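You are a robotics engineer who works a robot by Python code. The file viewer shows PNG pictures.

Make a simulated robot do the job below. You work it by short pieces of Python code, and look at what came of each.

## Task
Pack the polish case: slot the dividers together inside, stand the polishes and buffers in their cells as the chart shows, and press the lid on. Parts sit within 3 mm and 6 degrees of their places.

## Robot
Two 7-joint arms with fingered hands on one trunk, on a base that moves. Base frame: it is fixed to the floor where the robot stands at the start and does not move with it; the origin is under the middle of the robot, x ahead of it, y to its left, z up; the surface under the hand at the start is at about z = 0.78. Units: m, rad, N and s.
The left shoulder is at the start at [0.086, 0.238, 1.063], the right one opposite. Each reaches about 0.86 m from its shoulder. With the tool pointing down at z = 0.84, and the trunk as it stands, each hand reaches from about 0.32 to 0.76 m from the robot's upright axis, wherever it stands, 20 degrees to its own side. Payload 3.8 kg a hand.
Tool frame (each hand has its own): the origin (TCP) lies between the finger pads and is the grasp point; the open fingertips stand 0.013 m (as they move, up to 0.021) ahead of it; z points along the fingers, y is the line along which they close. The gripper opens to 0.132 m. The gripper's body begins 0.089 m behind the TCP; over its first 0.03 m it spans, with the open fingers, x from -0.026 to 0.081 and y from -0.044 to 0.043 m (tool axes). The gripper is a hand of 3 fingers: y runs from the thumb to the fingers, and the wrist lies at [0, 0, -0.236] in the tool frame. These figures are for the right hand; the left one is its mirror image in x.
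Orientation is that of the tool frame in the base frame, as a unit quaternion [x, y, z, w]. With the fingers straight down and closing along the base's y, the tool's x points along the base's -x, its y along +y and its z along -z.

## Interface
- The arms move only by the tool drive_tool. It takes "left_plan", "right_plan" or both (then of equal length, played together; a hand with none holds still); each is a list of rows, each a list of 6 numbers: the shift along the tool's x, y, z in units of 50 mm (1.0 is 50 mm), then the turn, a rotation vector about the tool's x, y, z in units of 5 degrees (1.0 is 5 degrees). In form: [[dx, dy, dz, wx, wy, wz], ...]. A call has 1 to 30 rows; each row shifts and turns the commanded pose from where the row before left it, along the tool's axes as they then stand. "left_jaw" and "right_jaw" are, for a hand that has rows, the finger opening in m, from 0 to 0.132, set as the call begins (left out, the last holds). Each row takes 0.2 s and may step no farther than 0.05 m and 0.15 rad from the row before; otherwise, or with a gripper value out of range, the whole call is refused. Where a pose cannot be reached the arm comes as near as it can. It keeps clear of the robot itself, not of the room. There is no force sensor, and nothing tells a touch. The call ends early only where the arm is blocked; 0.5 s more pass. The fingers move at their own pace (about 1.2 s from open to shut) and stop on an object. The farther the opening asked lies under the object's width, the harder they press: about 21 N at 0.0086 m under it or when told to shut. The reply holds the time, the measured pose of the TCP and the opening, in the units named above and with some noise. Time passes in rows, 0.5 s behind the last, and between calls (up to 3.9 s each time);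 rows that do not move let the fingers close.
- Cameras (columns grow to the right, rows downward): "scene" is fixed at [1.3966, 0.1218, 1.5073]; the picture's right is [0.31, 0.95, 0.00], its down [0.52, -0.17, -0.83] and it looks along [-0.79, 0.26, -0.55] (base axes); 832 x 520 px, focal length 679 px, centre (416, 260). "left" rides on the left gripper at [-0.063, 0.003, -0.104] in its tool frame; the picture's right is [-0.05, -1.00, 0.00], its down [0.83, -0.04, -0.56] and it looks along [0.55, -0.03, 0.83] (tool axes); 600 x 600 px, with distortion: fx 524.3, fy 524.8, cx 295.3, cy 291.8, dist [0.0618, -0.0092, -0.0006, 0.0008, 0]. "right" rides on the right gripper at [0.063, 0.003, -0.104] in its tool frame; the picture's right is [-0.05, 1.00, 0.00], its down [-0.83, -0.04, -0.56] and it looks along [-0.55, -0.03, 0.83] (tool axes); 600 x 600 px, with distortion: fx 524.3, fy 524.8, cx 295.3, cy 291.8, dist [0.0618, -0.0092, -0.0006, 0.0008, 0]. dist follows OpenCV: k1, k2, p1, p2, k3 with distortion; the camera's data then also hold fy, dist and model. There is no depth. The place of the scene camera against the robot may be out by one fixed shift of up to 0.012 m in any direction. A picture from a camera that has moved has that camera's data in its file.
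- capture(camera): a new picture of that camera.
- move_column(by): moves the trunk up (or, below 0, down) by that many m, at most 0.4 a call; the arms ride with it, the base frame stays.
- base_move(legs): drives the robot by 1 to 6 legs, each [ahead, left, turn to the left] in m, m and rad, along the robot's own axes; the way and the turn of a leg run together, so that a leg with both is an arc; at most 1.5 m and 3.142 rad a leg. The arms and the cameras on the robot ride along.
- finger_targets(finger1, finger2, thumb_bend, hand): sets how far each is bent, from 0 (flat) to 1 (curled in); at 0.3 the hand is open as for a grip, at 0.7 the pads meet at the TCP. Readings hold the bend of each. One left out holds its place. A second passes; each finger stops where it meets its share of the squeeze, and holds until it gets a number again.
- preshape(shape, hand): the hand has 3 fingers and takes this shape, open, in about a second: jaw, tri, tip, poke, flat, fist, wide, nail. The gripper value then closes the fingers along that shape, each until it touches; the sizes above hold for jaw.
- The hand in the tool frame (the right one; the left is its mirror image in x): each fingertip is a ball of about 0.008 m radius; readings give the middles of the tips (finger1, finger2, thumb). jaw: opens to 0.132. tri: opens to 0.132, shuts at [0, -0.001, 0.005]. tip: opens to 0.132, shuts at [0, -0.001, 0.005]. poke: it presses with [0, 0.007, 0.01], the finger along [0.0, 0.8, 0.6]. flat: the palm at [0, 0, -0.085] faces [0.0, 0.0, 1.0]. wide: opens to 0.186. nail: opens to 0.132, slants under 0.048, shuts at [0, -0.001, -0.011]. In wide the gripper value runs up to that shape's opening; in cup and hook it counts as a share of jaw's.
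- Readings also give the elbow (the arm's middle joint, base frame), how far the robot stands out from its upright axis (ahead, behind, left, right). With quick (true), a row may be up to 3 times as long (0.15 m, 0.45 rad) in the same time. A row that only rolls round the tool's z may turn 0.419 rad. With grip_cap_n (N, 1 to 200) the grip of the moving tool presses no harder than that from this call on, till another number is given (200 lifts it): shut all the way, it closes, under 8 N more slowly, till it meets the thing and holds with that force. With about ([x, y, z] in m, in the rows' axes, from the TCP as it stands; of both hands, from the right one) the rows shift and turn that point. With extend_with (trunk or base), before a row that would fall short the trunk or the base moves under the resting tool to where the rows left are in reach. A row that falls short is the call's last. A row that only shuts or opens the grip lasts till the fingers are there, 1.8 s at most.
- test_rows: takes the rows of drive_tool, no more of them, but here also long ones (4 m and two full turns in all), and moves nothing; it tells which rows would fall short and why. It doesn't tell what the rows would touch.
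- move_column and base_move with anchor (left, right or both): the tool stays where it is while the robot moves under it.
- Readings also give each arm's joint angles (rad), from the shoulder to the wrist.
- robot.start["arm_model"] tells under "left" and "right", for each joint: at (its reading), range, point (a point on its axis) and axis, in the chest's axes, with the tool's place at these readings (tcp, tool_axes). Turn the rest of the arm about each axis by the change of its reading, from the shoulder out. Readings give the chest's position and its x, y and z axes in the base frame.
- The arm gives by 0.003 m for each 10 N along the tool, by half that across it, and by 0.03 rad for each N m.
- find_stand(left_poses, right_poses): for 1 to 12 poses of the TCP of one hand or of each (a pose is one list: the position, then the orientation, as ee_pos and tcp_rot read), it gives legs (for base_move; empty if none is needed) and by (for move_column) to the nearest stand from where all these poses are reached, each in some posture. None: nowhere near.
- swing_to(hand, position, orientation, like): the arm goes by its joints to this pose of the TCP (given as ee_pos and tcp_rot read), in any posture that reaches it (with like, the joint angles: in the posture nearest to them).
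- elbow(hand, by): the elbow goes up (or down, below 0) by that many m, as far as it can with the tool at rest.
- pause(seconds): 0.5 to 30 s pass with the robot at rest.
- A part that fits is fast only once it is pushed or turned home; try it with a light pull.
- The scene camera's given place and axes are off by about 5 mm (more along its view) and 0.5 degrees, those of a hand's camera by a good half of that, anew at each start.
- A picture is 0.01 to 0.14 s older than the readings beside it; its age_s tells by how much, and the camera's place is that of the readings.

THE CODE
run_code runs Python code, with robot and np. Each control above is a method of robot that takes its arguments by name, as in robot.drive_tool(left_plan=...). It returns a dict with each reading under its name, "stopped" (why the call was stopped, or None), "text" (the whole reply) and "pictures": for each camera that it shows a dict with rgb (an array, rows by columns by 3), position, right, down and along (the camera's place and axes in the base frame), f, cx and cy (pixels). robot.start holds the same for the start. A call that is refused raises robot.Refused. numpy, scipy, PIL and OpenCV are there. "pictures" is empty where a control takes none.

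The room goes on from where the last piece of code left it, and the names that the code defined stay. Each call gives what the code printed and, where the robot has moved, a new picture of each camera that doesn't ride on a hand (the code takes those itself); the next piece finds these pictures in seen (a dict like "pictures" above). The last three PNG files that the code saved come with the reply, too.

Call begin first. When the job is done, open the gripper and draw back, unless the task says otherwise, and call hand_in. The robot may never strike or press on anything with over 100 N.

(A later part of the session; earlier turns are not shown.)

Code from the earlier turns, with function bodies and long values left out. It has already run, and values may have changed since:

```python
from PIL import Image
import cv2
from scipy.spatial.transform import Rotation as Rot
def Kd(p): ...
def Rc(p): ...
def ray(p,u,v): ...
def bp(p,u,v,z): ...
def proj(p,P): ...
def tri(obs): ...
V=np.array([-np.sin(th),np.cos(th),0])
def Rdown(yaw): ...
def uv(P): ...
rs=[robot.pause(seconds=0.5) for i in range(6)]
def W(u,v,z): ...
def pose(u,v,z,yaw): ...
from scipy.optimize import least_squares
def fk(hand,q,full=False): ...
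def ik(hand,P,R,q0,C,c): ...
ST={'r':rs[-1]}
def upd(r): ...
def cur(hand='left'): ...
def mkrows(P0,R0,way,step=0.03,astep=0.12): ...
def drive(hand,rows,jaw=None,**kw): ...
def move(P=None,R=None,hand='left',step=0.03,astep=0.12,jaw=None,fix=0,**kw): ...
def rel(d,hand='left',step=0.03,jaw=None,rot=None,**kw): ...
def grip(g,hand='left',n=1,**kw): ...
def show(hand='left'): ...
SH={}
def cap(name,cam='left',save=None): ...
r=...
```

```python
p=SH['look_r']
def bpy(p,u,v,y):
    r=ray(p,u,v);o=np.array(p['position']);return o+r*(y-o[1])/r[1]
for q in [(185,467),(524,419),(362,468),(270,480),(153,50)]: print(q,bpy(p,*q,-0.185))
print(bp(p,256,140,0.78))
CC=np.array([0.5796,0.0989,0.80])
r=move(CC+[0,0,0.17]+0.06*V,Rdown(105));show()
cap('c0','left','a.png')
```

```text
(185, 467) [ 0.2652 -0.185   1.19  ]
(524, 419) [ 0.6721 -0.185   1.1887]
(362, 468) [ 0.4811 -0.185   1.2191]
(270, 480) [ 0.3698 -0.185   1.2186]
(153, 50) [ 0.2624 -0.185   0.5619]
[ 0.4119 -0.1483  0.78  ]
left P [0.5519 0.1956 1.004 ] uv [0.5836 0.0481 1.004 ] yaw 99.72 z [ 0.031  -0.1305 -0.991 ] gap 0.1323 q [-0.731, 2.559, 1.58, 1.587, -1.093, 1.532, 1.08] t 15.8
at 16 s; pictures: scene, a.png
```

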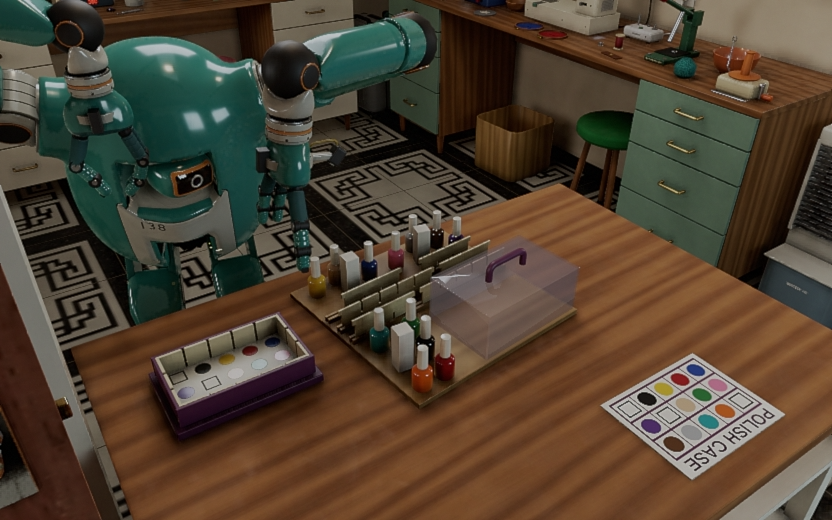

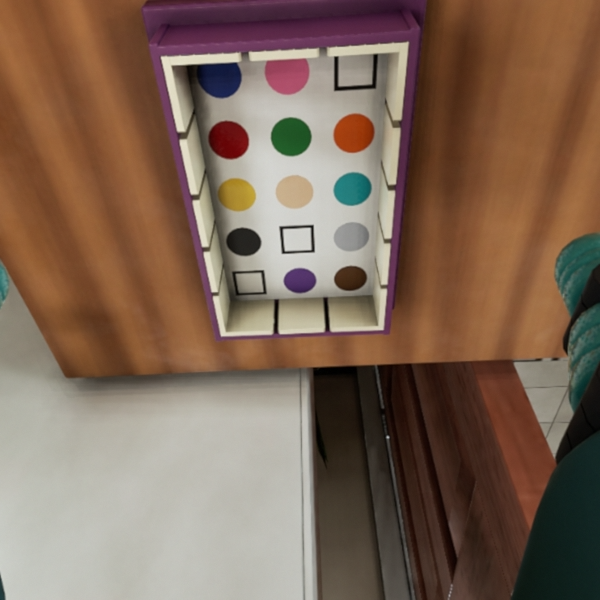

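```python
print(ST['r']['chest axes'],ST['r']['robot x, y, heading'])
r=rel([0,0.04,0.08]);show()
r=upd(robot.base_move(legs=[[-0.30,0.05,0]]));print(r['stopped'],r['robot x, y, heading'],r['right_ee_pos'],r['right_elbow'])
bx,by,bh=r['robot x, y, heading']
P0,R0=cur('right')
rowsR=mkrows(P0,R0,[([bx+0.33,by-0.25,0.98],Rdown(-30)),([bx+0.22,by-0.42,0.92],Rdown(-60)),([bx+0.05,by-0.46,0.85],Rdown(-90))],step=0.04)
print(len(rowsR),robot.test_rows(right_plan=rowsR)['text'])
```

```text
[[0.8866, 0.001, -0.4626], [-0.001, 1.0, 0.0001], [0.4626, 0.0004, 0.8866]] [0.0489, 0.0317, -0.0]
left P [0.5506 0.2355 1.0851] uv [0.5925 0.087  1.0851] yaw 99.56 z [ 0.0308 -0.1305 -0.991 ] gap 0.1323 q [-0.613, 2.525, 1.611, 1.415, -1.033, 1.74, 0.967] t 16.8
None [-0.2501, 0.0803, 0.006] [0.0696, 0.0204, 1.031] [0.0171, -0.268, 1.3283]
16 right hand would fall short: row 1, 2, 3, 4, 6, 7, 8, 9, 10, 12, 13, 14, 15, 16 (row 1: joint 1, 7 at its end (1 is at the shoulder); short by 0.029 m and 0.087 rad; the last pose is in reach with the trunk moved by -0.1 m; with extend_with the robot looks for a place from which the rows are in reach)
right fingertips at the last pose, as now bent (base frame): [[-0.183, -0.368, 0.845], [-0.183, -0.392, 0.845], [-0.22, -0.38, 0.845]]
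at 19 s; pictures: scene
```

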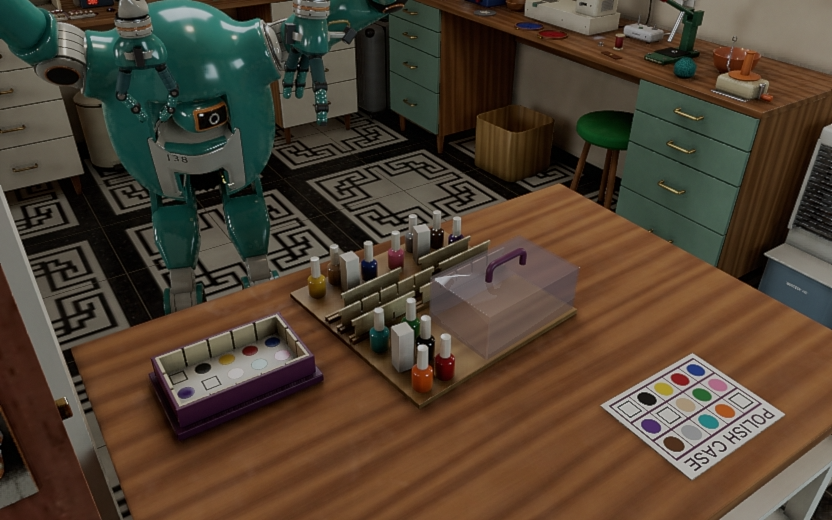

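```python
def chest():
    r=ST['r'];return np.array(r['chest axes']).T,np.array(r['chest position'])
C,c=chest();B=np.array([bx,by,0])
for q in ([0,0,0,0.1,0,0,0],[0.4,0.3,0,0.3,0,0,0],[0.4,0.5,0,0.3,0,0,0],[0.2,0.4,0,0.9,0,0,0],[0.0,0.4,0,1.2,0,0,0],[0.0,0.5,0,1.2,0,0,1.5]):
    p,R,pts_=fk('right',q,True)
    print(q,'elbow',C@pts_[3]+c-B,'wrist',C@pts_[5]+c-B,'tcp',C@p+c-B,'z',C@R[:,2])
Pl=np.array([bx+0.45,by+0.17,1.03])
ql,e,mg=ik('left',Pl,Rdown(105).as_matrix(),np.array([2.0,1.2,-1.5,1.6,-1.3,1.5,0.7]),C,c);print(ql,e,mg)
p,R,pts_=fk('left',ql,True);print(C@pts_[3]+c-B)
```

```text
[0, 0, 0, 0.1, 0, 0, 0] elbow [-0.0641 -0.2419  0.7567] wrist [-0.202  -0.2421  0.4915] tcp [-0.29   -0.2423  0.2721] z [-0.3714 -0.0004 -0.9285]
[0.4, 0.3, 0, 0.3, 0, 0, 0] elbow [ 0.076  -0.3256  0.7416] wrist [ 0.1171 -0.3985  0.4546] tcp [ 0.1722 -0.452   0.231 ] z [ 0.2337 -0.2258 -0.9458]
[0.4, 0.5, 0, 0.3, 0, 0, 0] elbow [ 0.0852 -0.3851  0.7646] wrist [ 0.1346 -0.5119  0.4984] tcp [ 0.1962 -0.6071  0.2909] z [ 0.261  -0.4019 -0.8778]
[0.2, 0.4, 0, 0.9, 0, 0, 0] elbow [ 0.013  -0.3636  0.759 ] wrist [ 0.1682 -0.4307  0.5124] tcp [ 0.3098 -0.4762  0.3287] z [ 0.5994 -0.1918 -0.7772]
[0.0, 0.4, 0, 1.2, 0, 0, 0] elbow [-0.0522 -0.3674  0.7793] wrist [ 0.1266 -0.42    0.5455] tcp [ 0.2855 -0.4534  0.3737] z [ 0.6724 -0.1404 -0.7269]
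[0.0, 0.5, 0, 1.2, 0, 0, 1.5] elbow [-0.0456 -0.3964  0.7918] wrist [ 0.1359 -0.4612  0.5632] tcp [ 0.2964 -0.5022  0.3946] z [ 0.6797 -0.173  -0.7129]
[ 2.4142  1.2775 -1.423   1.8804 -1.0912  1.6931  1.4129] 0.0003294221154416154 0.3140526740115124
[0.3065 0.4275 1.2164]
at 19 s; pictures: none, as the robot has not moved
```

```python
qr=[0.2,0.35,0,0.4,0,0,0]
p,R=fk('right',qr);Pr=C@p+c;Rr=Rot.from_matrix(C@R);print(Pr)
try:
    r=upd(robot.swing_to(hand='right',position=list(Pr),orientation=list(Rr.as_quat()),like=qr));show('right');print(r['right_elbow'],r['stands out'])
except robot.Refused as e: print('refused',e)
if not ST['r']['stopped']:
  try:
    r=upd(robot.swing_to(hand='left',position=list(Pl),orientation=list(Rdown(105).as_quat()),like=list(ql)));show('left');print(r['text'])
  except robot.Refused as e: print('refused',e)
```

```text
[-0.1923 -0.4275  0.2454]
right P [-0.1926 -0.4268  0.2455] uv [-0.2952 -0.3634  0.2455] yaw -80.85 z [ 0.1455 -0.2843 -0.9476] gap 0.0186 q [0.209, 0.356, -0.026, 0.374, 0.185, 0.019, -0.159] t 27.9
[-0.2359, -0.2697, 0.7558] [0.588, 0.28, 0.488, 0.529]
left P [0.2007 0.2496 1.0305] uv [0.2578 0.1901 1.0305] yaw 104.95 z [ 0.004  0.002 -1.   ] gap 0.1323 q [2.368, 1.276, -1.356, 1.89, -1.108, 1.719, 1.435] t 34.3
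t: 34.3
left_ee_pos: [0.2007, 0.2496, 1.0305]
left_tcp_rot: [0.793, -0.609, 0.001, -0.002]
left_finger_gap: 0.1323
left_shape: jaw
left_bend: [0.3, 0.3, 0.3]
left_fingertips: [[-0.0125, 0.0738, 0.0048], [0.0119, 0.0738, 0.005], [0.0004, -0.0743, 0.0042]]
left_joint angles: [2.368, 1.276, -1.356, 1.89, -1.108, 1.719, 1.435]
left_elbow: [0.0605, 0.5075, 1.2105]
right_ee_pos: [-0.1928, -0.4268, 0.2457]
right_tcp_rot: [0.634, 0.756, -0.063, 0.149]
right_finger_gap: 0.0186
right_shape: jaw
right_bend: [0.64, 0.64, 0.64]
right_fingertips: [[0.0117, 0.0183, 0.0043], [-0.0118, 0.0183, 0.0037], [-0.0008, -0.0187, 0.0049]]
right_joint angles: [0.206, 0.354, -0.016, 0.384, 0.068, 0.014, -0.052]
right_elbow: [-0.2355, -0.2688, 0.7539]
trunk travel left (down, up): [-0.367, 0.115]
robot x, y, heading: [-0.2505, 0.0803, 0.006]
stands out: [0.536, 0.28, 0.492, 0.529]
chest position: [-0.2091, 0.0815, 1.0651]
chest axes: [[0.8863, 0.0009, -0.4632], [-0.0011, 1.0, 0.0], [0.4632, 0.0005, 0.8863]]
at 34 s; pictures: scene
```

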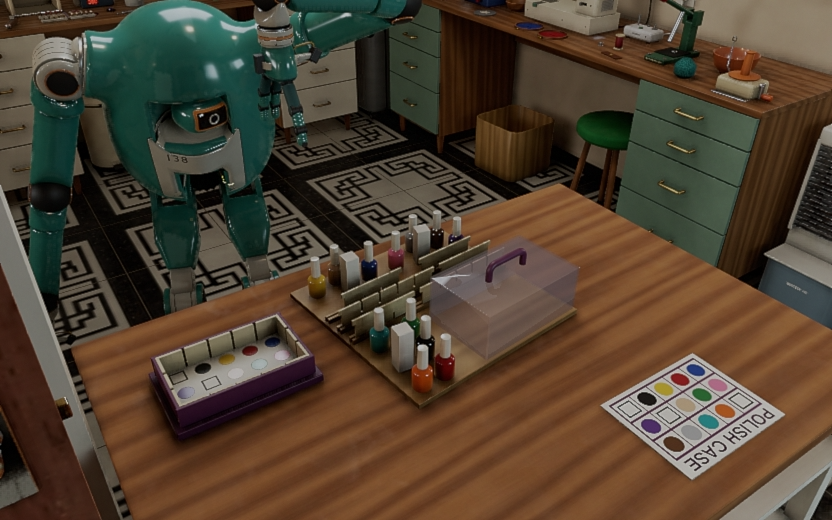

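```python
r=upd(robot.base_move(legs=[[0.30,-0.04,0]]));print(r['stopped'],r['robot x, y, heading'],r['chest axes'])
def gomove(P,R,hand='left',**kw):
    P0,R0=cur(hand)
    rows=mkrows(P0,R0,[(P,R)],kw.get('step',0.03),kw.get('astep',0.12))
    t=robot.test_rows(**{hand+'_plan':rows[:30]})['text']
    if not t.startswith('every row'):
        print('TEST:',t); raise RuntimeError('not in reach')
    r=move(P,R,hand,**kw)
    if r['stopped']: raise RuntimeError('stopped')
    return r
def look(name,target,dist,yaw,tilt=0,save=None,**kw):
    # put the left camera at 'dist' from target on its optical axis; tilt turns the tool about its own y
    R=Rdown(yaw)*Rot.from_euler('y',tilt,degrees=True)
    ax=np.array([0.55,-0.03,0.83]);ax/=np.linalg.norm(ax)
    P=np.array(target)-R.apply(np.array([-0.063,0.003,-0.104])+ax*dist)
    gomove(P,R,**kw);robot.pause(seconds=0.5) if 0 else None
    upd(robot.pause(seconds=0.5))
    show()
    return cap(name,'left',save)
if not r['stopped']:
    look('c1',CC,0.27,105,0,'a.png')
    look('c2',CC,0.27,105,-25,'b.png')
    look('c3',CC,0.27,170,-5,'c.png')
```

```text
None [0.0484, 0.0437, 0.003] [[0.8862, 0.0023, -0.4634], [-0.0025, 1.0, 0.0001], [0.4634, 0.0011, 0.8862]]
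left P [0.5523 0.1791 0.9211] uv [0.5797 0.0321 0.9211] yaw 104.95 z [ 0.  0. -1.] gap 0.1323 q [2.173, 1.112, -1.433, 1.794, -1.311, 1.538, 1.412] t 38.8
left P [0.5675 0.1245 0.9466] uv [ 0.5805 -0.0246  0.9466] yaw 105.20 z [-0.1127  0.4056 -0.9071] gap 0.1323 q [2.386, 0.635, -1.676, 1.325, -1.216, 1.85, 1.381] t 40.5
left P [0.5033 0.106  0.9269] uv [ 0.5137 -0.0261  0.9269] yaw 169.78 z [-0.0849  0.0156 -0.9963] gap 0.1323 q [2.494, 0.93, -1.785, 1.801, -1.037, 1.34, 2.623] t 43.3
at 43 s; pictures: scene, a.png, b.png, c.png
```

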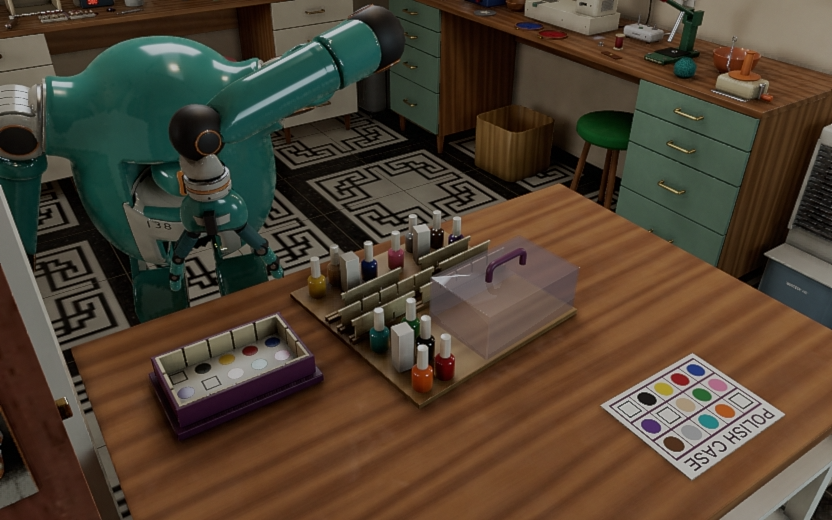

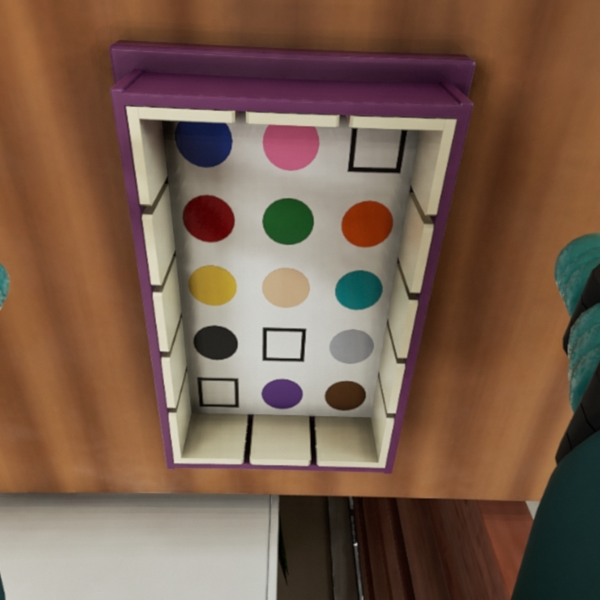

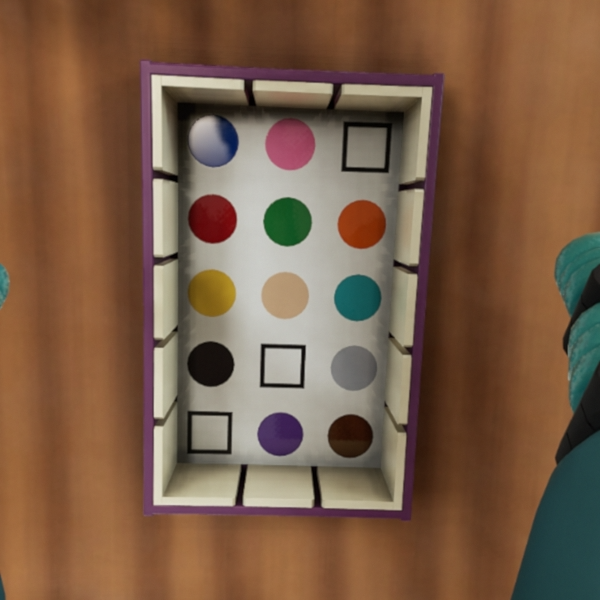

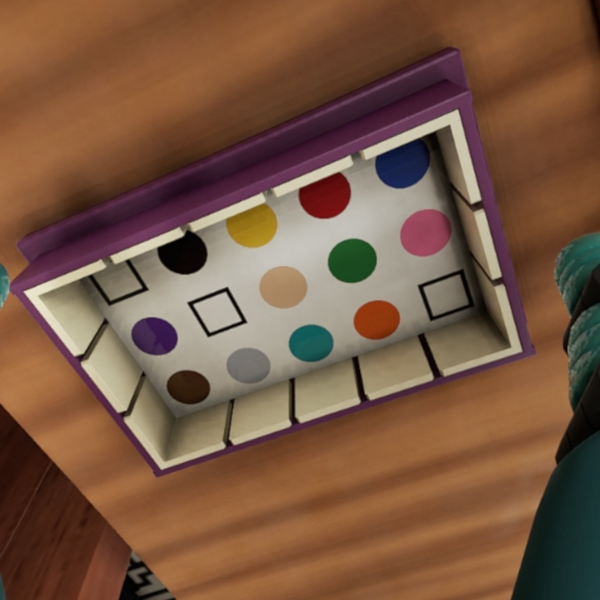

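```python
look('c4',CC,0.27,185,-25)
look('c5',CC,0.22,140,-20)
look('c6',CC,0.21,105,-25,'a.png')
look('c7',CC,0.34,105,-10)
look('c8',CC,0.27,60,-10)
look('c9',CC,0.27,15,-25,'b.png')
look('c10',CC,0.27,-30,-15)
look('c11',CC,0.27,-75,-15,'c.png')
```

```text
left P [0.5529 0.092  0.9455] uv [ 0.5581 -0.0523  0.9455] yaw -174.94 z [-0.4208 -0.0362 -0.9065] gap 0.1323 q [2.368, 0.71, -1.768, 1.164, -0.74, 1.688, 2.517] t 45.0
left P [0.5564 0.1153 0.8943] uv [ 0.5674 -0.0307  0.8943] yaw 139.93 z [-0.2645  0.218  -0.9394] gap 0.1323 q [2.335, 0.668, -1.77, 1.307, -1.028, 1.663, 1.89] t 47.3
left P [0.5733 0.1167 0.8876] uv [ 0.5841 -0.0336  0.8876] yaw 104.97 z [-0.1111  0.4102 -0.9052] gap 0.1323 q [2.337, 0.571, -1.77, 1.304, -1.222, 1.728, 1.384] t 49.3
left P [0.5471 0.1838 0.9971] uv [0.5759 0.0379 0.9971] yaw 104.95 z [-0.0403  0.1667 -0.9852] gap 0.1323 q [2.482, 1.023, -1.648, 1.649, -1.133, 1.693, 1.351] t 51.3
left P [0.6071 0.1575 0.9337] uv [ 0.6272 -0.0028  0.9337] yaw 60.13 z [ 0.0854  0.1508 -0.9849] gap 0.1323 q [2.335, 0.909, -1.623, 1.552, -1.349, 1.553, 0.574] t 53.6
left P [0.6041 0.1104 0.9477] uv [ 0.6123 -0.0476  0.9477] yaw 15.08 z [ 0.4089  0.1092 -0.906 ] gap 0.1323 q [2.389, 0.906, -1.616, 1.831, -1.635, 1.426, 0.129] t 55.9
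left P [0.6262 0.0764 0.9389] uv [ 0.6249 -0.0861  0.9389] yaw -30.02 z [ 0.22   -0.1288 -0.9669] gap 0.1323 q [2.274, 0.892, -1.511, 1.59, -1.417, 1.307, -0.906] t 58.1
left P [0.599  0.0506 0.9378] uv [ 0.5921 -0.1041  0.9378] yaw -75.12 z [ 0.0705 -0.2468 -0.9665] gap 0.1323 q [2.182, 0.876, -1.375, 1.559, -1.306, 1.344, -1.719] t 60.5
at 60 s; pictures: scene, a.png, b.png, c.png
```

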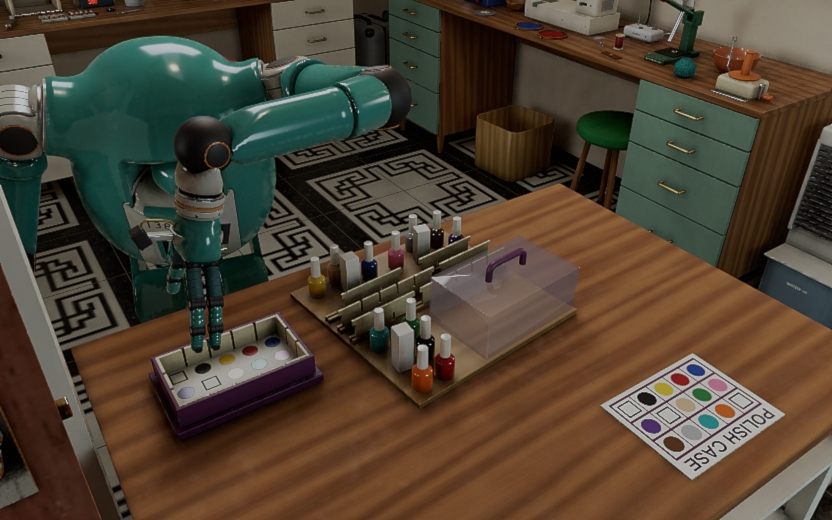

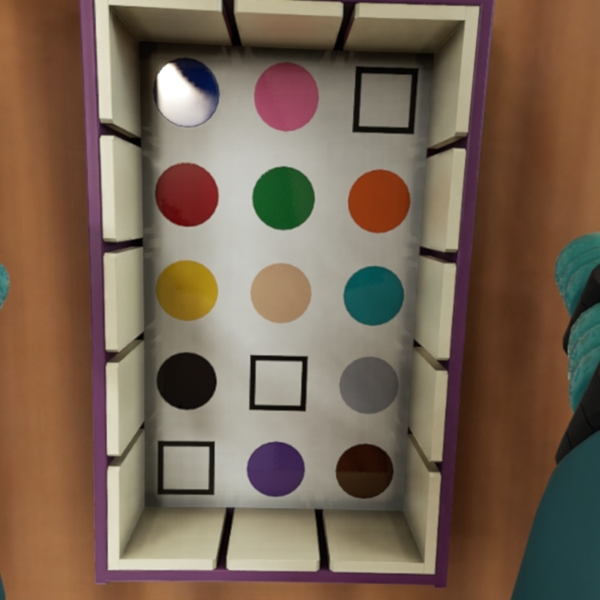

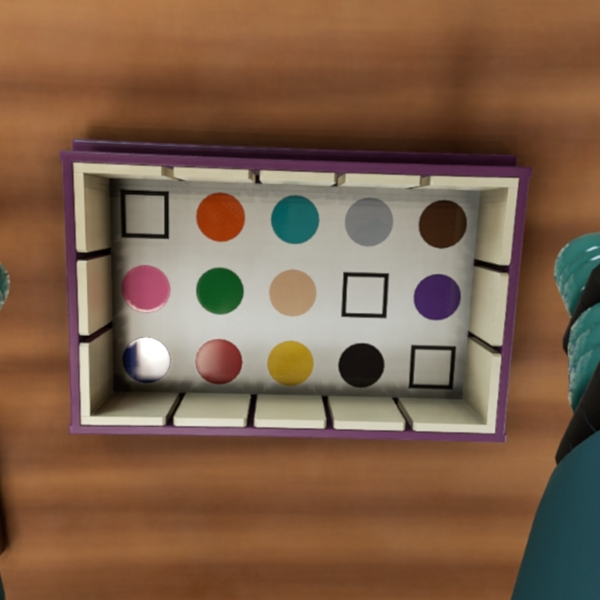

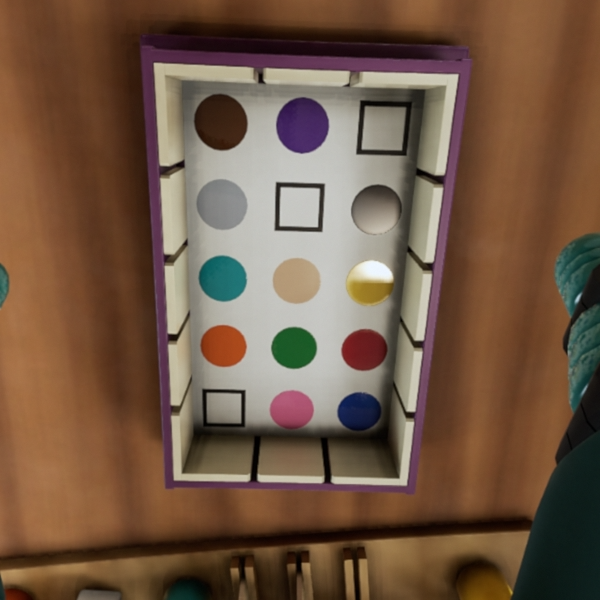

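```python
from scipy.ndimage import map_coordinates,gaussian_filter
HE={'left':np.zeros(6),'right':np.zeros(6),'scene':np.zeros(6)}
def fixcam(p,he=None):
    he=HE[p.get('cam','scene')] if he is None else he
    R=Rc(p);q=dict(p)
    R2=R@Rot.from_rotvec(he[3:6]).as_matrix()
    q['position']=np.array(p['position'])+R@he[:3]
    q['right'],q['down'],q['along']=R2.T
    if len(he)>6: q['f']=p['f']*(1+he[6]);q['fy']=p['fy']*(1+he[6])
    return q
LAY={(0,0):'blue',(0,1):'red',(0,2):'yellow',(0,3):'black',(0,4):'buf',(1,0):'pink',(1,1):'green',(1,2):'beige',(1,3):'buf',(1,4):'purple',(2,0):'buf',(2,1):'orange',(2,2):'teal',(2,3):'grey',(2,4):'brown'}
# case frame: a along U (rows), b along V ; cell(i,j): a=(i-1)*pa, b=(2-j)*pb
def caseP(cs,a,b,z=0):
    ca,sa=np.cos(cs[3]),np.sin(cs[3])
    a=np.asarray(a,float);b=np.asarray(b,float)
    return np.stack([cs[0]+ca*a-sa*b,cs[1]+sa*a+ca*b,cs[2]+z+0*a+0*b],-1)
t1=tri([(SH['c1'],286,287),(SH['c2'],285,295),(SH['c3'],283,287),(SH['c9'],293,292),(SH['c11'],296,280)]);print(t1)
t2=tri([(SH['c1'],291,147),(SH['c2'],290,144),(SH['c3'],426,232),(SH['c9'],146,288),(SH['c11'],292,410)]);print(t2)
t3=tri([(SH['c1'],282,393),(SH['c2'],280,434),(SH['c3'],154,336),(SH['c9'],437,297),(SH['c11'],302,125)]);print(t3)
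t4=tri([(SH['c1'],358,289),(SH['c2'],357,297),(SH['c3'],311,343),(SH['c9'],295,219),(SH['c11'],222,278)]);print(t4)
d=t2[0]-t3[0];print(np.linalg.norm(d)/4,np.degrees(np.arctan2(-d[0],d[1])),np.linalg.norm(t4[0]-t1[0]))
CS=np.array([*t1[0],np.arctan2(-d[0],d[1])]);PA=np.linalg.norm(t4[0]-t1[0]);PB=np.linalg.norm(d)/4
def sample(p,P):
    sh=P.shape[:-1];uvp=proj(p,P.reshape(-1,3))
    img=p['rgb'].astype(float)
    out=np.stack([map_coordinates(img[...,k],[uvp[:,1],uvp[:,0]],order=1,cval=np.nan) for k in range(3)],-1)
    return out.reshape(*sh,3)
def dotfit(p,cs,a,b,r0=0.012,win=0.004):
    for it in range(3):
        ang=np.linspace(0,2*np.pi,48,endpoint=False);rr=np.arange(r0-win,r0+win,0.0001)
        A=a+np.outer(np.cos(ang),rr);B=b+np.outer(np.sin(ang),rr)
        S=sample(p,caseP(cs,A,B))
        if np.isnan(S).any(): return None
        S=gaussian_filter(S,(0,3,0),order=(0,1,0),mode='nearest');g=np.linalg.norm(S,axis=-1)
        k=g.argmax(1);re=rr[k]
        x=a+re*np.cos(ang);y=b+re*np.sin(ang)
        o=least_squares(lambda v:np.hypot(x-v[0],y-v[1])-v[2],[a,b,r0],loss='cauchy',f_scale=0.0002)
        a,b,r0=o.x;win=0.002
    return a,b,r0,np.mean(abs(o.fun)<0.0004)
OBS=[]
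for n in ['c%d'%i for i in range(1,12)]:
    p=SH[n];cnt=0
    for (i,j),nm in LAY.items():
        if nm=='buf':continue
        o=dotfit(p,CS,(i-1)*PA,(2-j)*PB)
        if o and o[3]>0.93:
            OBS.append((n,i,j,proj(p,caseP(CS,o[0],o[1]))[0],o[2]));cnt+=1
    print(n,cnt,end='; ')
print(np.median([o[4] for o in OBS]))
def res(x):
    out=[];cams={n:fixcam(SH[n],x[:6]) for n in set(o[0] for o in OBS)}
    for n,i,j,px,_ in OBS:
        out.append(proj(cams[n],caseP(x[6:10],(i-1)*x[10],(2-j)*x[11]))[0]-px)
    return np.concatenate(out)
x0=np.r_[np.zeros(6),CS,PA,PB];print(np.std(res(x0)))
o=least_squares(res,x0,x_scale=0.001,loss='soft_l1');print(o.x*1000,np.degrees(o.x[9]),np.std(res(o.x)))
rr=res(o.x).reshape(-1,2)
for n in ['c%d'%i for i in range(1,12)]:
    m=np.array([q[0]==n for q in OBS]);print(n,rr[m].mean(0),rr[m].std(0))
```

```text
(array([0.5773, 0.096 , 0.7958]), [array([ 5.1, -0.9]), array([ 5.6, -1. ]), array([ 6.2, -0.4]), array([8.5, 2.3]), array([10.7,  1.3])])
(array([0.5564, 0.1687, 0.798 ]), [array([ 5.7, -3.7]), array([ 5.9, -0.5]), array([6.5, 1.9]), array([10.1,  3.1]), array([9.6, 1.4])])
(array([0.5979, 0.0226, 0.7959]), [array([ 4.3, -0.6]), array([ 5. , -1.5]), array([ 5.7, -0.7]), array([8.2, 2. ]), array([12.1,  1.2])])
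(array([0.6138, 0.1064, 0.7957]), [array([ 5.8, -0.7]), array([ 5.9, -0.7]), array([ 5.8, -0.4]), array([9. , 2.7]), array([11.3,  1.1])])
0.03797088051311586 15.85146746765222 0.037993343706198175
c1 10; c2 10; c3 7; c4 9; c5 12; c6 11; c7 10; c8 11; c9 10; c10 6; c11 7; 0.012351562118282628
4.097778086583495
[  4.2805   1.6436  -1.6346   7.2044  -0.0752 -14.9675 578.4269  96.0886 794.8223 292.1625  38.5252  38.4496] 16.739675588134766 1.0296267118048072
c1 [ 0.0405 -1.6335] [0.3365 0.6419]
c2 [ 0.076  -0.5046] [0.0977 0.1474]
c3 [-0.881  1.127] [0.1489 0.2888]
c4 [-2.1733 -0.9916] [0.1482 0.2756]
c5 [0.4226 0.5062] [0.4406 0.2117]
c6 [0.1297 0.0802] [0.1206 0.2294]
c7 [0.6934 0.4715] [0.2267 0.2467]
c8 [-1.588  -0.5341] [0.3043 0.4369]
c9 [ 1.5816 -0.0674] [0.4761 0.2002]
c10 [0.09   2.3803] [0.4286 0.4309]
c11 [0.2367 0.3768] [0.1208 0.1131]
at 60 s; pictures: none, as the robot has not moved
```

```python
X=o.x.copy()
for k in range(5):
    upd(robot.pause(seconds=0.5))
    p=cap('rep%d'%k)
    q=fixcam(p,X[:6]);f=dotfit(q,X[6:10],0,X[11])
    print(p['position'],p['right'],p['along'],p['tcp'],ST['r']['left_tcp_rot'],proj(q,caseP(X[6:10],f[0],f[1])),np.array(f[:2])*1000)
for n in ['c%d'%i for i in range(1,12)]:
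    ob=[q for q in OBS if q[0]==n];base=fixcam(SH[n],X[:6])
    def f(h): 
        c_=fixcam(base,h);return np.concatenate([proj(c_,caseP(X[6:10],(i-1)*X[10],(2-j)*X[11]))[0]-px for _,i,j,px,_ in ob])
    oo=least_squares(f,np.zeros(6),x_scale=0.001)
    R=Rc(base)
    print(n,'dpos',np.round(R@oo.x[:3]*1000,2),'drot',np.round(R@oo.x[3:]*1000,1),round(np.std(oo.fun),2),SH[n]['q'])
```

```text
[0.6102 0.0198 1.0549] [-0.9517 -0.3068  0.0075] [-0.1059  0.3053 -0.9464] [0.5991 0.0507 0.9378] [0.604, 0.787, -0.075, 0.104] [[293.758  347.6763]] [ 0.2698 38.2264]
[0.6102 0.0198 1.0549] [-0.9517 -0.3068  0.0074] [-0.1058  0.3053 -0.9464] [0.5991 0.0507 0.9379] [0.604, 0.787, -0.075, 0.104] [[293.7577 347.6906]] [ 0.2966 38.2158]
[0.6101 0.0197 1.0549] [-0.9517 -0.3067  0.0074] [-0.1058  0.3053 -0.9464] [0.5991 0.0506 0.9379] [0.604, 0.787, -0.075, 0.104] [[293.7633 347.6986]] [ 0.1762 38.1658]
[0.6101 0.0197 1.0549] [-0.9517 -0.3067  0.0074] [-0.1058  0.3053 -0.9464] [0.5991 0.0506 0.9378] [0.604, 0.787, -0.075, 0.104] [[293.7364 347.7259]] [ 0.1918 38.1845]
[0.6101 0.0197 1.0549] [-0.9517 -0.3067  0.0074] [-0.1058  0.3053 -0.9464] [0.5991 0.0506 0.9378] [0.604, 0.787, -0.075, 0.104] [[293.7179 347.7004]] [ 0.2023 38.1696]
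c1 dpos [-4.28  0.85 -0.32] drot [  0.7 -14.4   3.5] 0.03 [2.173, 1.112, -1.433, 1.794, -1.311, 1.538, 1.412]
c2 dpos [-1.83 -0.04 -0.11] drot [ 1.2 -6.6 -0.8] 0.05 [2.386, 0.635, -1.676, 1.325, -1.216, 1.85, 1.381]
c3 dpos [-2.79 -3.51 -0.69] drot [ 10.6 -11.8   2.7] 0.03 [2.494, 0.93, -1.785, 1.801, -1.037, 1.34, 2.623]
c4 dpos [-2.61 -3.99 -0.69] drot [10.3 -8.5 -1.7] 0.06 [2.368, 0.71, -1.768, 1.164, -0.74, 1.688, 2.517]
c5 dpos [-2.76 -1.22 -0.3 ] drot [  5.  -13.1   3.4] 0.1 [2.335, 0.668, -1.77, 1.307, -1.028, 1.663, 1.89]
c6 dpos [-1.55  0.2  -0.47] drot [-1.1 -7.3  0.4] 0.08 [2.337, 0.571, -1.77, 1.304, -1.222, 1.728, 1.384]
c7 dpos [-3.69  0.1   0.27] drot [ -0.2 -11.3   3.3] 0.03 [2.482, 1.023, -1.648, 1.649, -1.133, 1.693, 1.351]
c8 dpos [-1.54  3.26 -0.39] drot [-9.3 -3.4  0.9] 0.05 [2.335, 0.909, -1.623, 1.552, -1.349, 1.553, 0.574]
c9 dpos [ 2.41  0.99 -1.95] drot [-6.9  8.2  0.1] 0.09 [2.389, 0.906, -1.616, 1.831, -1.635, 1.426, 0.129]
c10 dpos [ 2.16  2.59 -1.4 ] drot [-7.3 12.9  1.2] 0.06 [2.274, 0.892, -1.511, 1.59, -1.417, 1.307, -0.906]
c11 dpos [ 2.38 -0.78 -0.46] drot [3.6 9.2 1.7] 0.05 [2.182, 0.876, -1.375, 1.559, -1.306, 1.344, -1.719]
at 63 s; pictures: scene
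```

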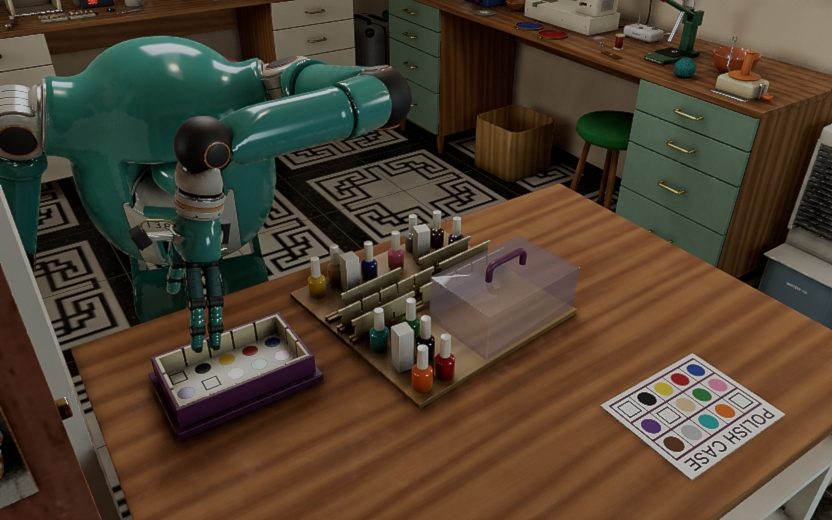

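```python
names=['c%d'%i for i in range(1,12)]
def T(R,t):
    M=np.eye(4);M[:3,:3]=R;M[:3,3]=t;return M
def Tv(v): return T(Rot.from_rotvec(v[3:6]).as_matrix(),v[:3])
def Tcam(p): return T(Rc(p),np.array(p['position']))
def camfrom(p,M):
    q=dict(p);q['position']=M[:3,3].copy();q['right'],q['down'],q['along']=M[:3,:3].T.copy();return q
# nominal mount
Ms=[np.linalg.inv(T(SH[n]['R'],SH[n]['tcp']))@Tcam(SH[n]) for n in names]
MN=T(Rot.from_matrix([m[:3,:3] for m in Ms]).mean().as_matrix(),np.mean([m[:3,3] for m in Ms],0));print(MN,np.std([m[:3,3] for m in Ms],0))
def Ttool(p): return Tcam(p)@np.linalg.inv(MN)
PIT=0.0385
def Tcase(cs): return T(Rot.from_euler('z',cs[3]).as_matrix(),cs[:3])
# free PnP in the case frame with free pitch ratio and focal
def pnp(n,pa=PIT,pb=PIT):
    ob=[q for q in OBS if q[0]==n];M0=np.linalg.inv(Tcase(X[6:10]))@Tcam(fixcam(SH[n],X[:6]))
    Pm=np.array([[(i-1)*pa,(2-j)*pb,0] for _,i,j,px,_ in ob]);px=np.array([q[3] for q in ob])
    oo=least_squares(lambda h:(proj(camfrom(SH[n],M0@Tv(h)),Pm)-px).ravel(),np.zeros(6),x_scale=0.001)
    return M0@Tv(oo.x),np.std(oo.fun)
PN={n:pnp(n) for n in names};print([round(PN[n][1],3) for n in names])
C,c=chest()
def jd(q,dq):
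    p0,R0=fk('left',q);p1,R1=fk('left',np.array(q)+dq);return np.linalg.inv(T(R0,p0))@T(R1,p1)
def res2(x,joint):
    out=[]
    for n in names:
        Mc=PN[n][0].copy();Mc[:3,3]*=1+x[12]
        Tt=Tcase(X[6:10])@Tv(x[6:12])@Mc@np.linalg.inv(MN@Tv(x[:6]))
        Tr=Ttool(SH[n])
        if joint: Tr=Tr@jd(SH[n]['q'],x[13:20])
        D=np.linalg.inv(Tr)@Tt
        rv=Rot.from_matrix(D[:3,:3]).as_rotvec();w=D@np.array([0,0,-0.236,1])-np.array([0,0,-0.236,1])
        out.append(np.r_[Tr[:3,:3]@w[:3]/0.0007,Tr[:3,:3]@rv/0.003])
    pr=[x[:3]/0.004,x[3:6]/0.008,x[9:11]/0.004]
    if joint: pr.append(x[13:20]/0.006)
    return np.concatenate(out+pr)
for joint in (0,1):
    oo=least_squares(res2,np.zeros(20),args=(joint,),x_scale=0.001);print(oo.x*1000,oo.cost)
    print((oo.fun[:66].reshape(-1,6)*[.7,.7,.7,3,3,3]).round(2))
    if joint: XJ=oo.x
    else: X0=oo.x
```

```text
[[-0.0523  0.8306  0.5544 -0.0625]
 [-0.9986 -0.044  -0.0284  0.0032]
 [ 0.0008 -0.5552  0.8317 -0.1041]
 [ 0.      0.      0.      1.    ]] [0.0007 0.001  0.0006]
[np.float64(0.032), np.float64(0.028), np.float64(0.014), np.float64(0.022), np.float64(0.083), np.float64(0.032), np.float64(0.028), np.float64(0.036), np.float64(0.057), np.float64(0.025), np.float64(0.019)]
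[  3.359    0.5967  -2.5969   0.203    2.8048   2.4918   0.0164   0.038    2.6944  -0.6449   0.7159 -16.8751  -6.0575   0.       0.       0.
   0.       0.       0.       0.    ] 12.753867355626225
[[-0.3   0.29  0.17  0.42 -0.57 -0.58]
 [ 0.33  0.31 -0.19  1.12  1.13 -0.98]
 [ 0.12  0.18  0.84 -1.86 -1.21 -0.79]
 [-0.16 -1.33 -0.19 -0.02  1.43 -1.95]
 [ 0.24  0.22  0.6   0.25 -0.97  2.46]
 [ 0.35 -0.33  0.05  1.58  0.01  0.39]
 [ 0.28  0.46 -0.03 -0.83  0.11  1.19]
 [-0.47  0.76  0.43 -0.34  0.26 -0.73]
 [ 0.53 -0.81 -1.42 -0.24 -0.37  0.3 ]
 [-1.13  0.59 -0.51 -0.3   0.32 -0.57]
 [ 0.21 -0.34  0.26  0.98  1.12  0.6 ]]
[  3.3248   0.5687  -2.2818   0.0976   3.2306   1.9453   0.2054   0.6503   3.158   -0.2542   0.6048 -15.7035  -6.7971   0.8844   1.4785  -0.0293
   0.4423   0.6633   1.355   -0.37  ] 12.532125156942815
[[-0.31  0.33  0.27  0.15 -0.52 -0.52]
 [ 0.33  0.29 -0.28  1.1   1.18 -1.02]
 [ 0.12  0.17  0.9  -2.   -1.22 -0.71]
 [-0.15 -1.32 -0.27  0.15  1.12 -1.42]
 [ 0.18  0.26  0.55  0.22 -1.08  2.57]
 [ 0.28 -0.3  -0.01  1.5   0.06  0.24]
 [ 0.36  0.39 -0.01 -0.69  0.03  1.27]
 [-0.46  0.77  0.43 -0.27  0.16 -0.88]
 [ 0.53 -0.84 -1.36 -0.25 -0.18 -0.22]
 [-1.11  0.59 -0.49 -0.47  0.14 -0.7 ]
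 [ 0.23 -0.34  0.27  0.54  0.99  0.78]]
at 63 s; pictures: none, as the robot has not moved
```

```python
HE['left']=X0[:6].copy()
SC=1+X0[12];PIT=0.0385*SC
Mcase=Tcase(X[6:10])@Tv(X0[6:12]);CS=np.r_[Mcase[:3,3],np.arctan2(Mcase[1,0],Mcase[0,0])];print(CS,np.degrees(CS[3]),PIT)
CV={}
for n in names:
    M=PN[n][0].copy();M[:3,3]*=SC;CV[n]=camfrom(SH[n],M)
def crop(p,box,s,fn=None,grid=None):
    im=Image.fromarray(p['rgb']).crop(box).resize(((box[2]-box[0])*s,(box[3]-box[1])*s),Image.BICUBIC)
    if fn: im.save(fn)
    return im
print(tri([(CV['c1'],127,106),(CV['c2'],152,74),(CV['c3'],458,110),(CV['c9'],82,427),(CV['c11'],409,485)]))
print(tri([(CV['c1'],456,119),(CV['c2'],432,87),(CV['c3'],521,349),(CV['c9'],73,162),(CV['c11'],173,481)]))
print(tri([(CV['c1'],386,467),(CV['c2'],402,511),(CV['c3'],164,468),(CV['c9'],519,178),(CV['c11'],154,62)]))
def ortho(p,O,ex,ey,xr,yr,s=0.0002,gridstep=None,bright=1):
    xs=np.arange(xr[0],xr[1],s);ys=np.arange(yr[0],yr[1],s)
    P=np.array(O,float)+xs[None,:,None]*np.array(ex,float)+ys[:,None,None]*np.array(ey,float)
    uvp=proj(p,P.reshape(-1,3)).reshape(len(ys),len(xs),2).astype(np.float32)
    out=cv2.remap(p['rgb'],uvp[...,0],uvp[...,1],cv2.INTER_CUBIC)
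    if bright!=1: out=(255*(out/255.)**(1/bright)).astype(np.uint8)
    out=np.ascontiguousarray(out)
    if gridstep:
        for x in np.arange(np.ceil(xr[0]/gridstep),xr[1]/gridstep)*gridstep:
            k=int(round((x-xr[0])/s));cv2.line(out,(k,0),(k,12),(0,255,255),1);cv2.putText(out,'%g'%round(x*1000,1),(k+2,24),0,0.4,(0,255,255),1)
            for y in np.arange(np.ceil(yr[0]/gridstep),yr[1]/gridstep)*gridstep:
                l=int(round((y-yr[0])/s));cv2.drawMarker(out,(k,l),(0,255,255),cv2.MARKER_CROSS,5,1)
        for y in np.arange(np.ceil(yr[0]/gridstep),yr[1]/gridstep)*gridstep:
            k=int(round((y-yr[0])/s));cv2.line(out,(0,k),(12,k),(0,255,255),1);cv2.putText(out,'%g'%round(y*1000,1),(14,k+4),0,0.4,(0,255,255),1)
    return out
def sv(a,fn): Image.fromarray(a).save(fn)
crop(SH['c6'],(60,0,360,300),4,'a.png');crop(SH['c1'],(100,30,400,330),4,'b.png')
```

```text
[0.5784 0.0961 0.7975 0.2753] 15.77278958512763 0.03826678747344192
(array([-0.0602,  0.0978,  0.0346]), [array([-2.4,  1.2]), array([-1.8,  0.6]), array([-1., -1.]), array([-1.3, -2.1]), array([-2.1,  0.3])])
(array([0.0598, 0.0983, 0.0337]), [array([-0.1, -0.5]), array([-0.5, -0.4]), array([0.7, 1.4]), array([-0.3,  0. ]), array([ 0.7, -1.3])])
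(array([ 0.0602, -0.0982,  0.0338]), [array([-1.2, -0.3]), array([-0.3, -1.8]), array([-2.7,  1.1]), array([-1. , -1.1]), array([-1.8,  0.5])])
at 63 s; pictures: a.png, b.png
```

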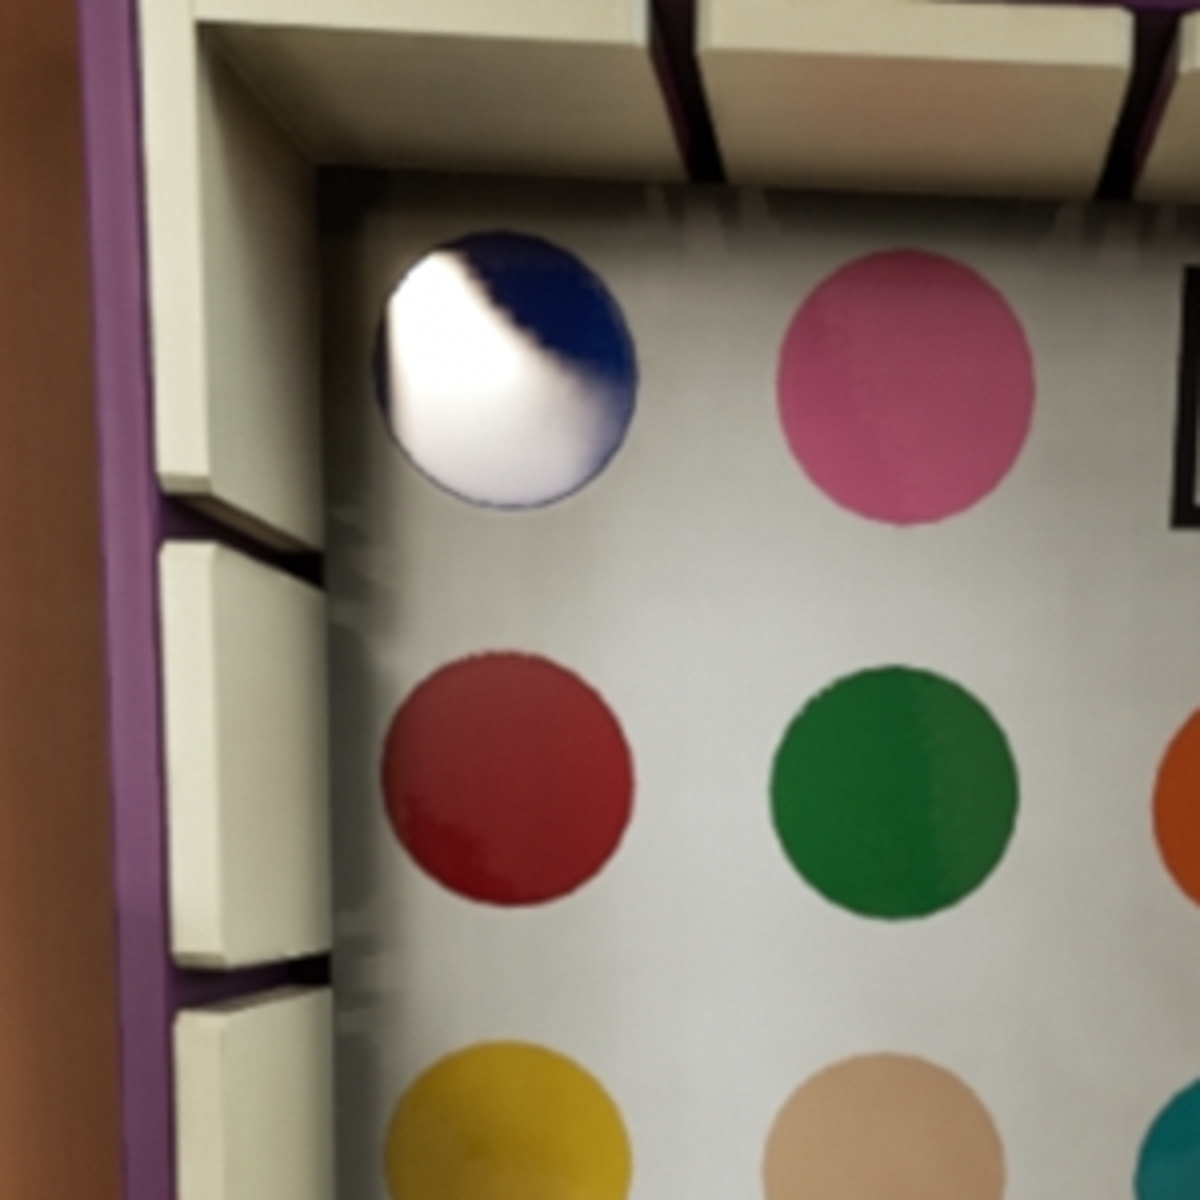

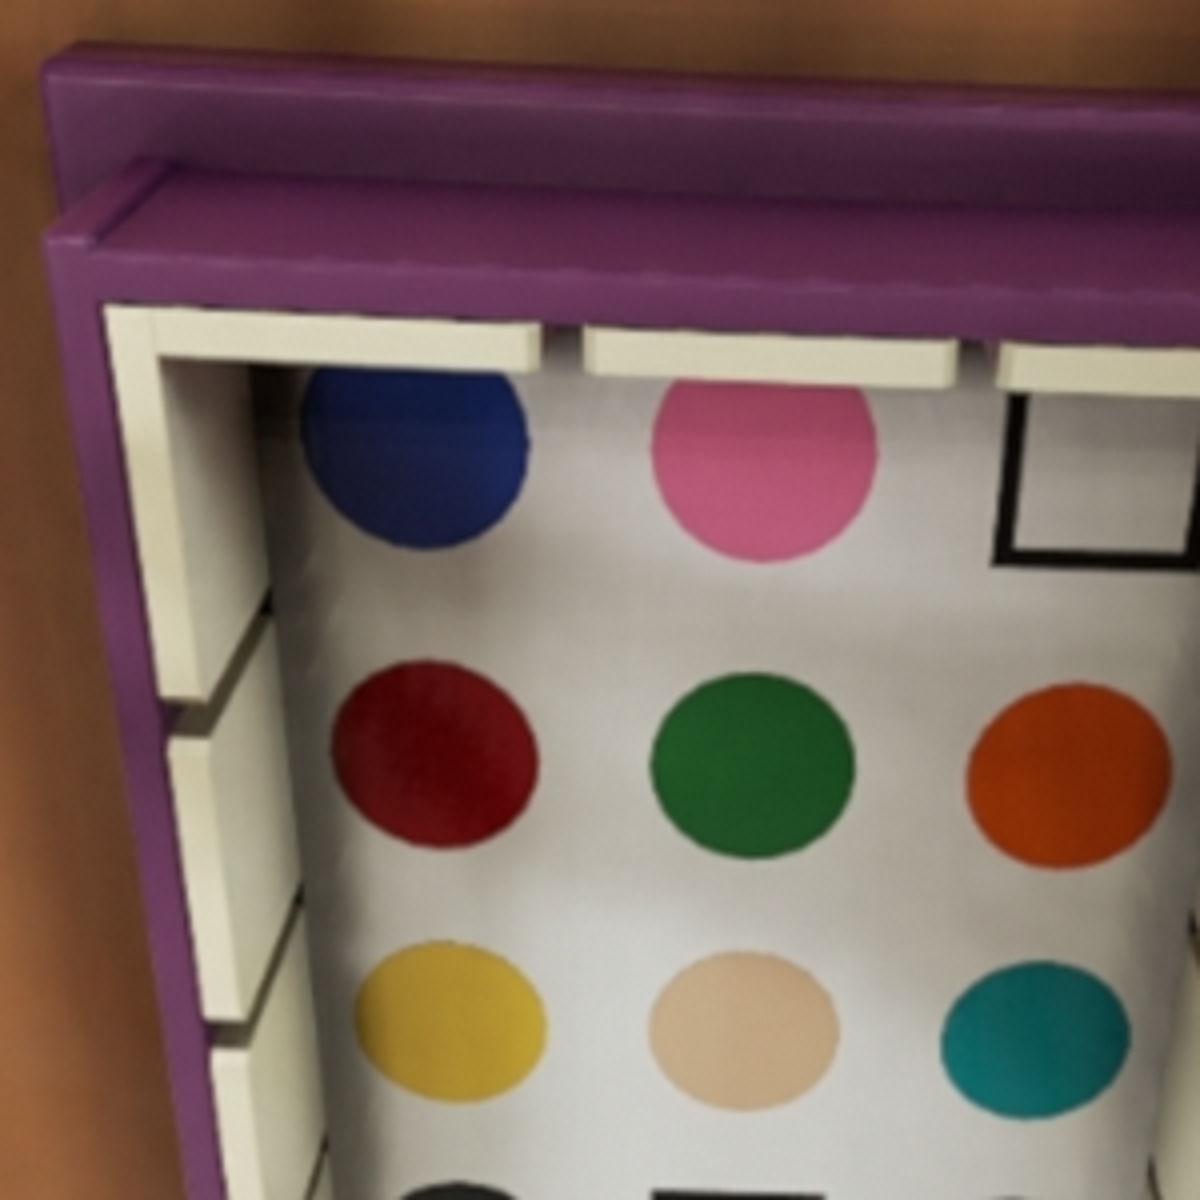

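```python
th=CS[3];U=np.array([np.cos(th),np.sin(th),0]);V=np.array([-np.sin(th),np.cos(th),0]);YC=np.degrees(th)
P0,R0=cur();gomove([0.56,0.16,1.0],Rdown(0));gomove([0.52,0.28,1.02],Rdown(100))
look('t1',W(0.565,0.23,0.80),0.30,100,-25,'a.png')
look('t2',W(0.55,0.38,0.80),0.31,100,-25,'b.png')
look('t3',W(0.565,0.23,0.80),0.32,180,-5,'c.png')
```

```text
left P [0.4715 0.4062 0.976 ] uv [0.5642 0.2627 0.976 ] yaw 99.73 z [-0.0773  0.4171 -0.9056] gap 0.1323 q [2.566, 1.55, -1.878, 2.053, -1.374, 1.848, 1.075] t 71.3
left P [0.4156 0.5451 0.9857] uv [0.5481 0.4116 0.9857] yaw 100.19 z [-0.0701  0.4151 -0.9071] gap 0.1323 q [2.539, 2.0, -1.805, 2.091, -1.602, 1.974, 0.675] t 73.5
left P [0.3805 0.3694 0.973 ] uv [0.4666 0.2521 0.973 ] yaw 179.78 z [-0.0839  0.0042 -0.9965] gap 0.1323 q [2.499, 1.916, -1.662, 2.302, -1.091, 1.714, 2.464] t 76.8
at 77 s; pictures: scene, a.png, b.png, c.png
```

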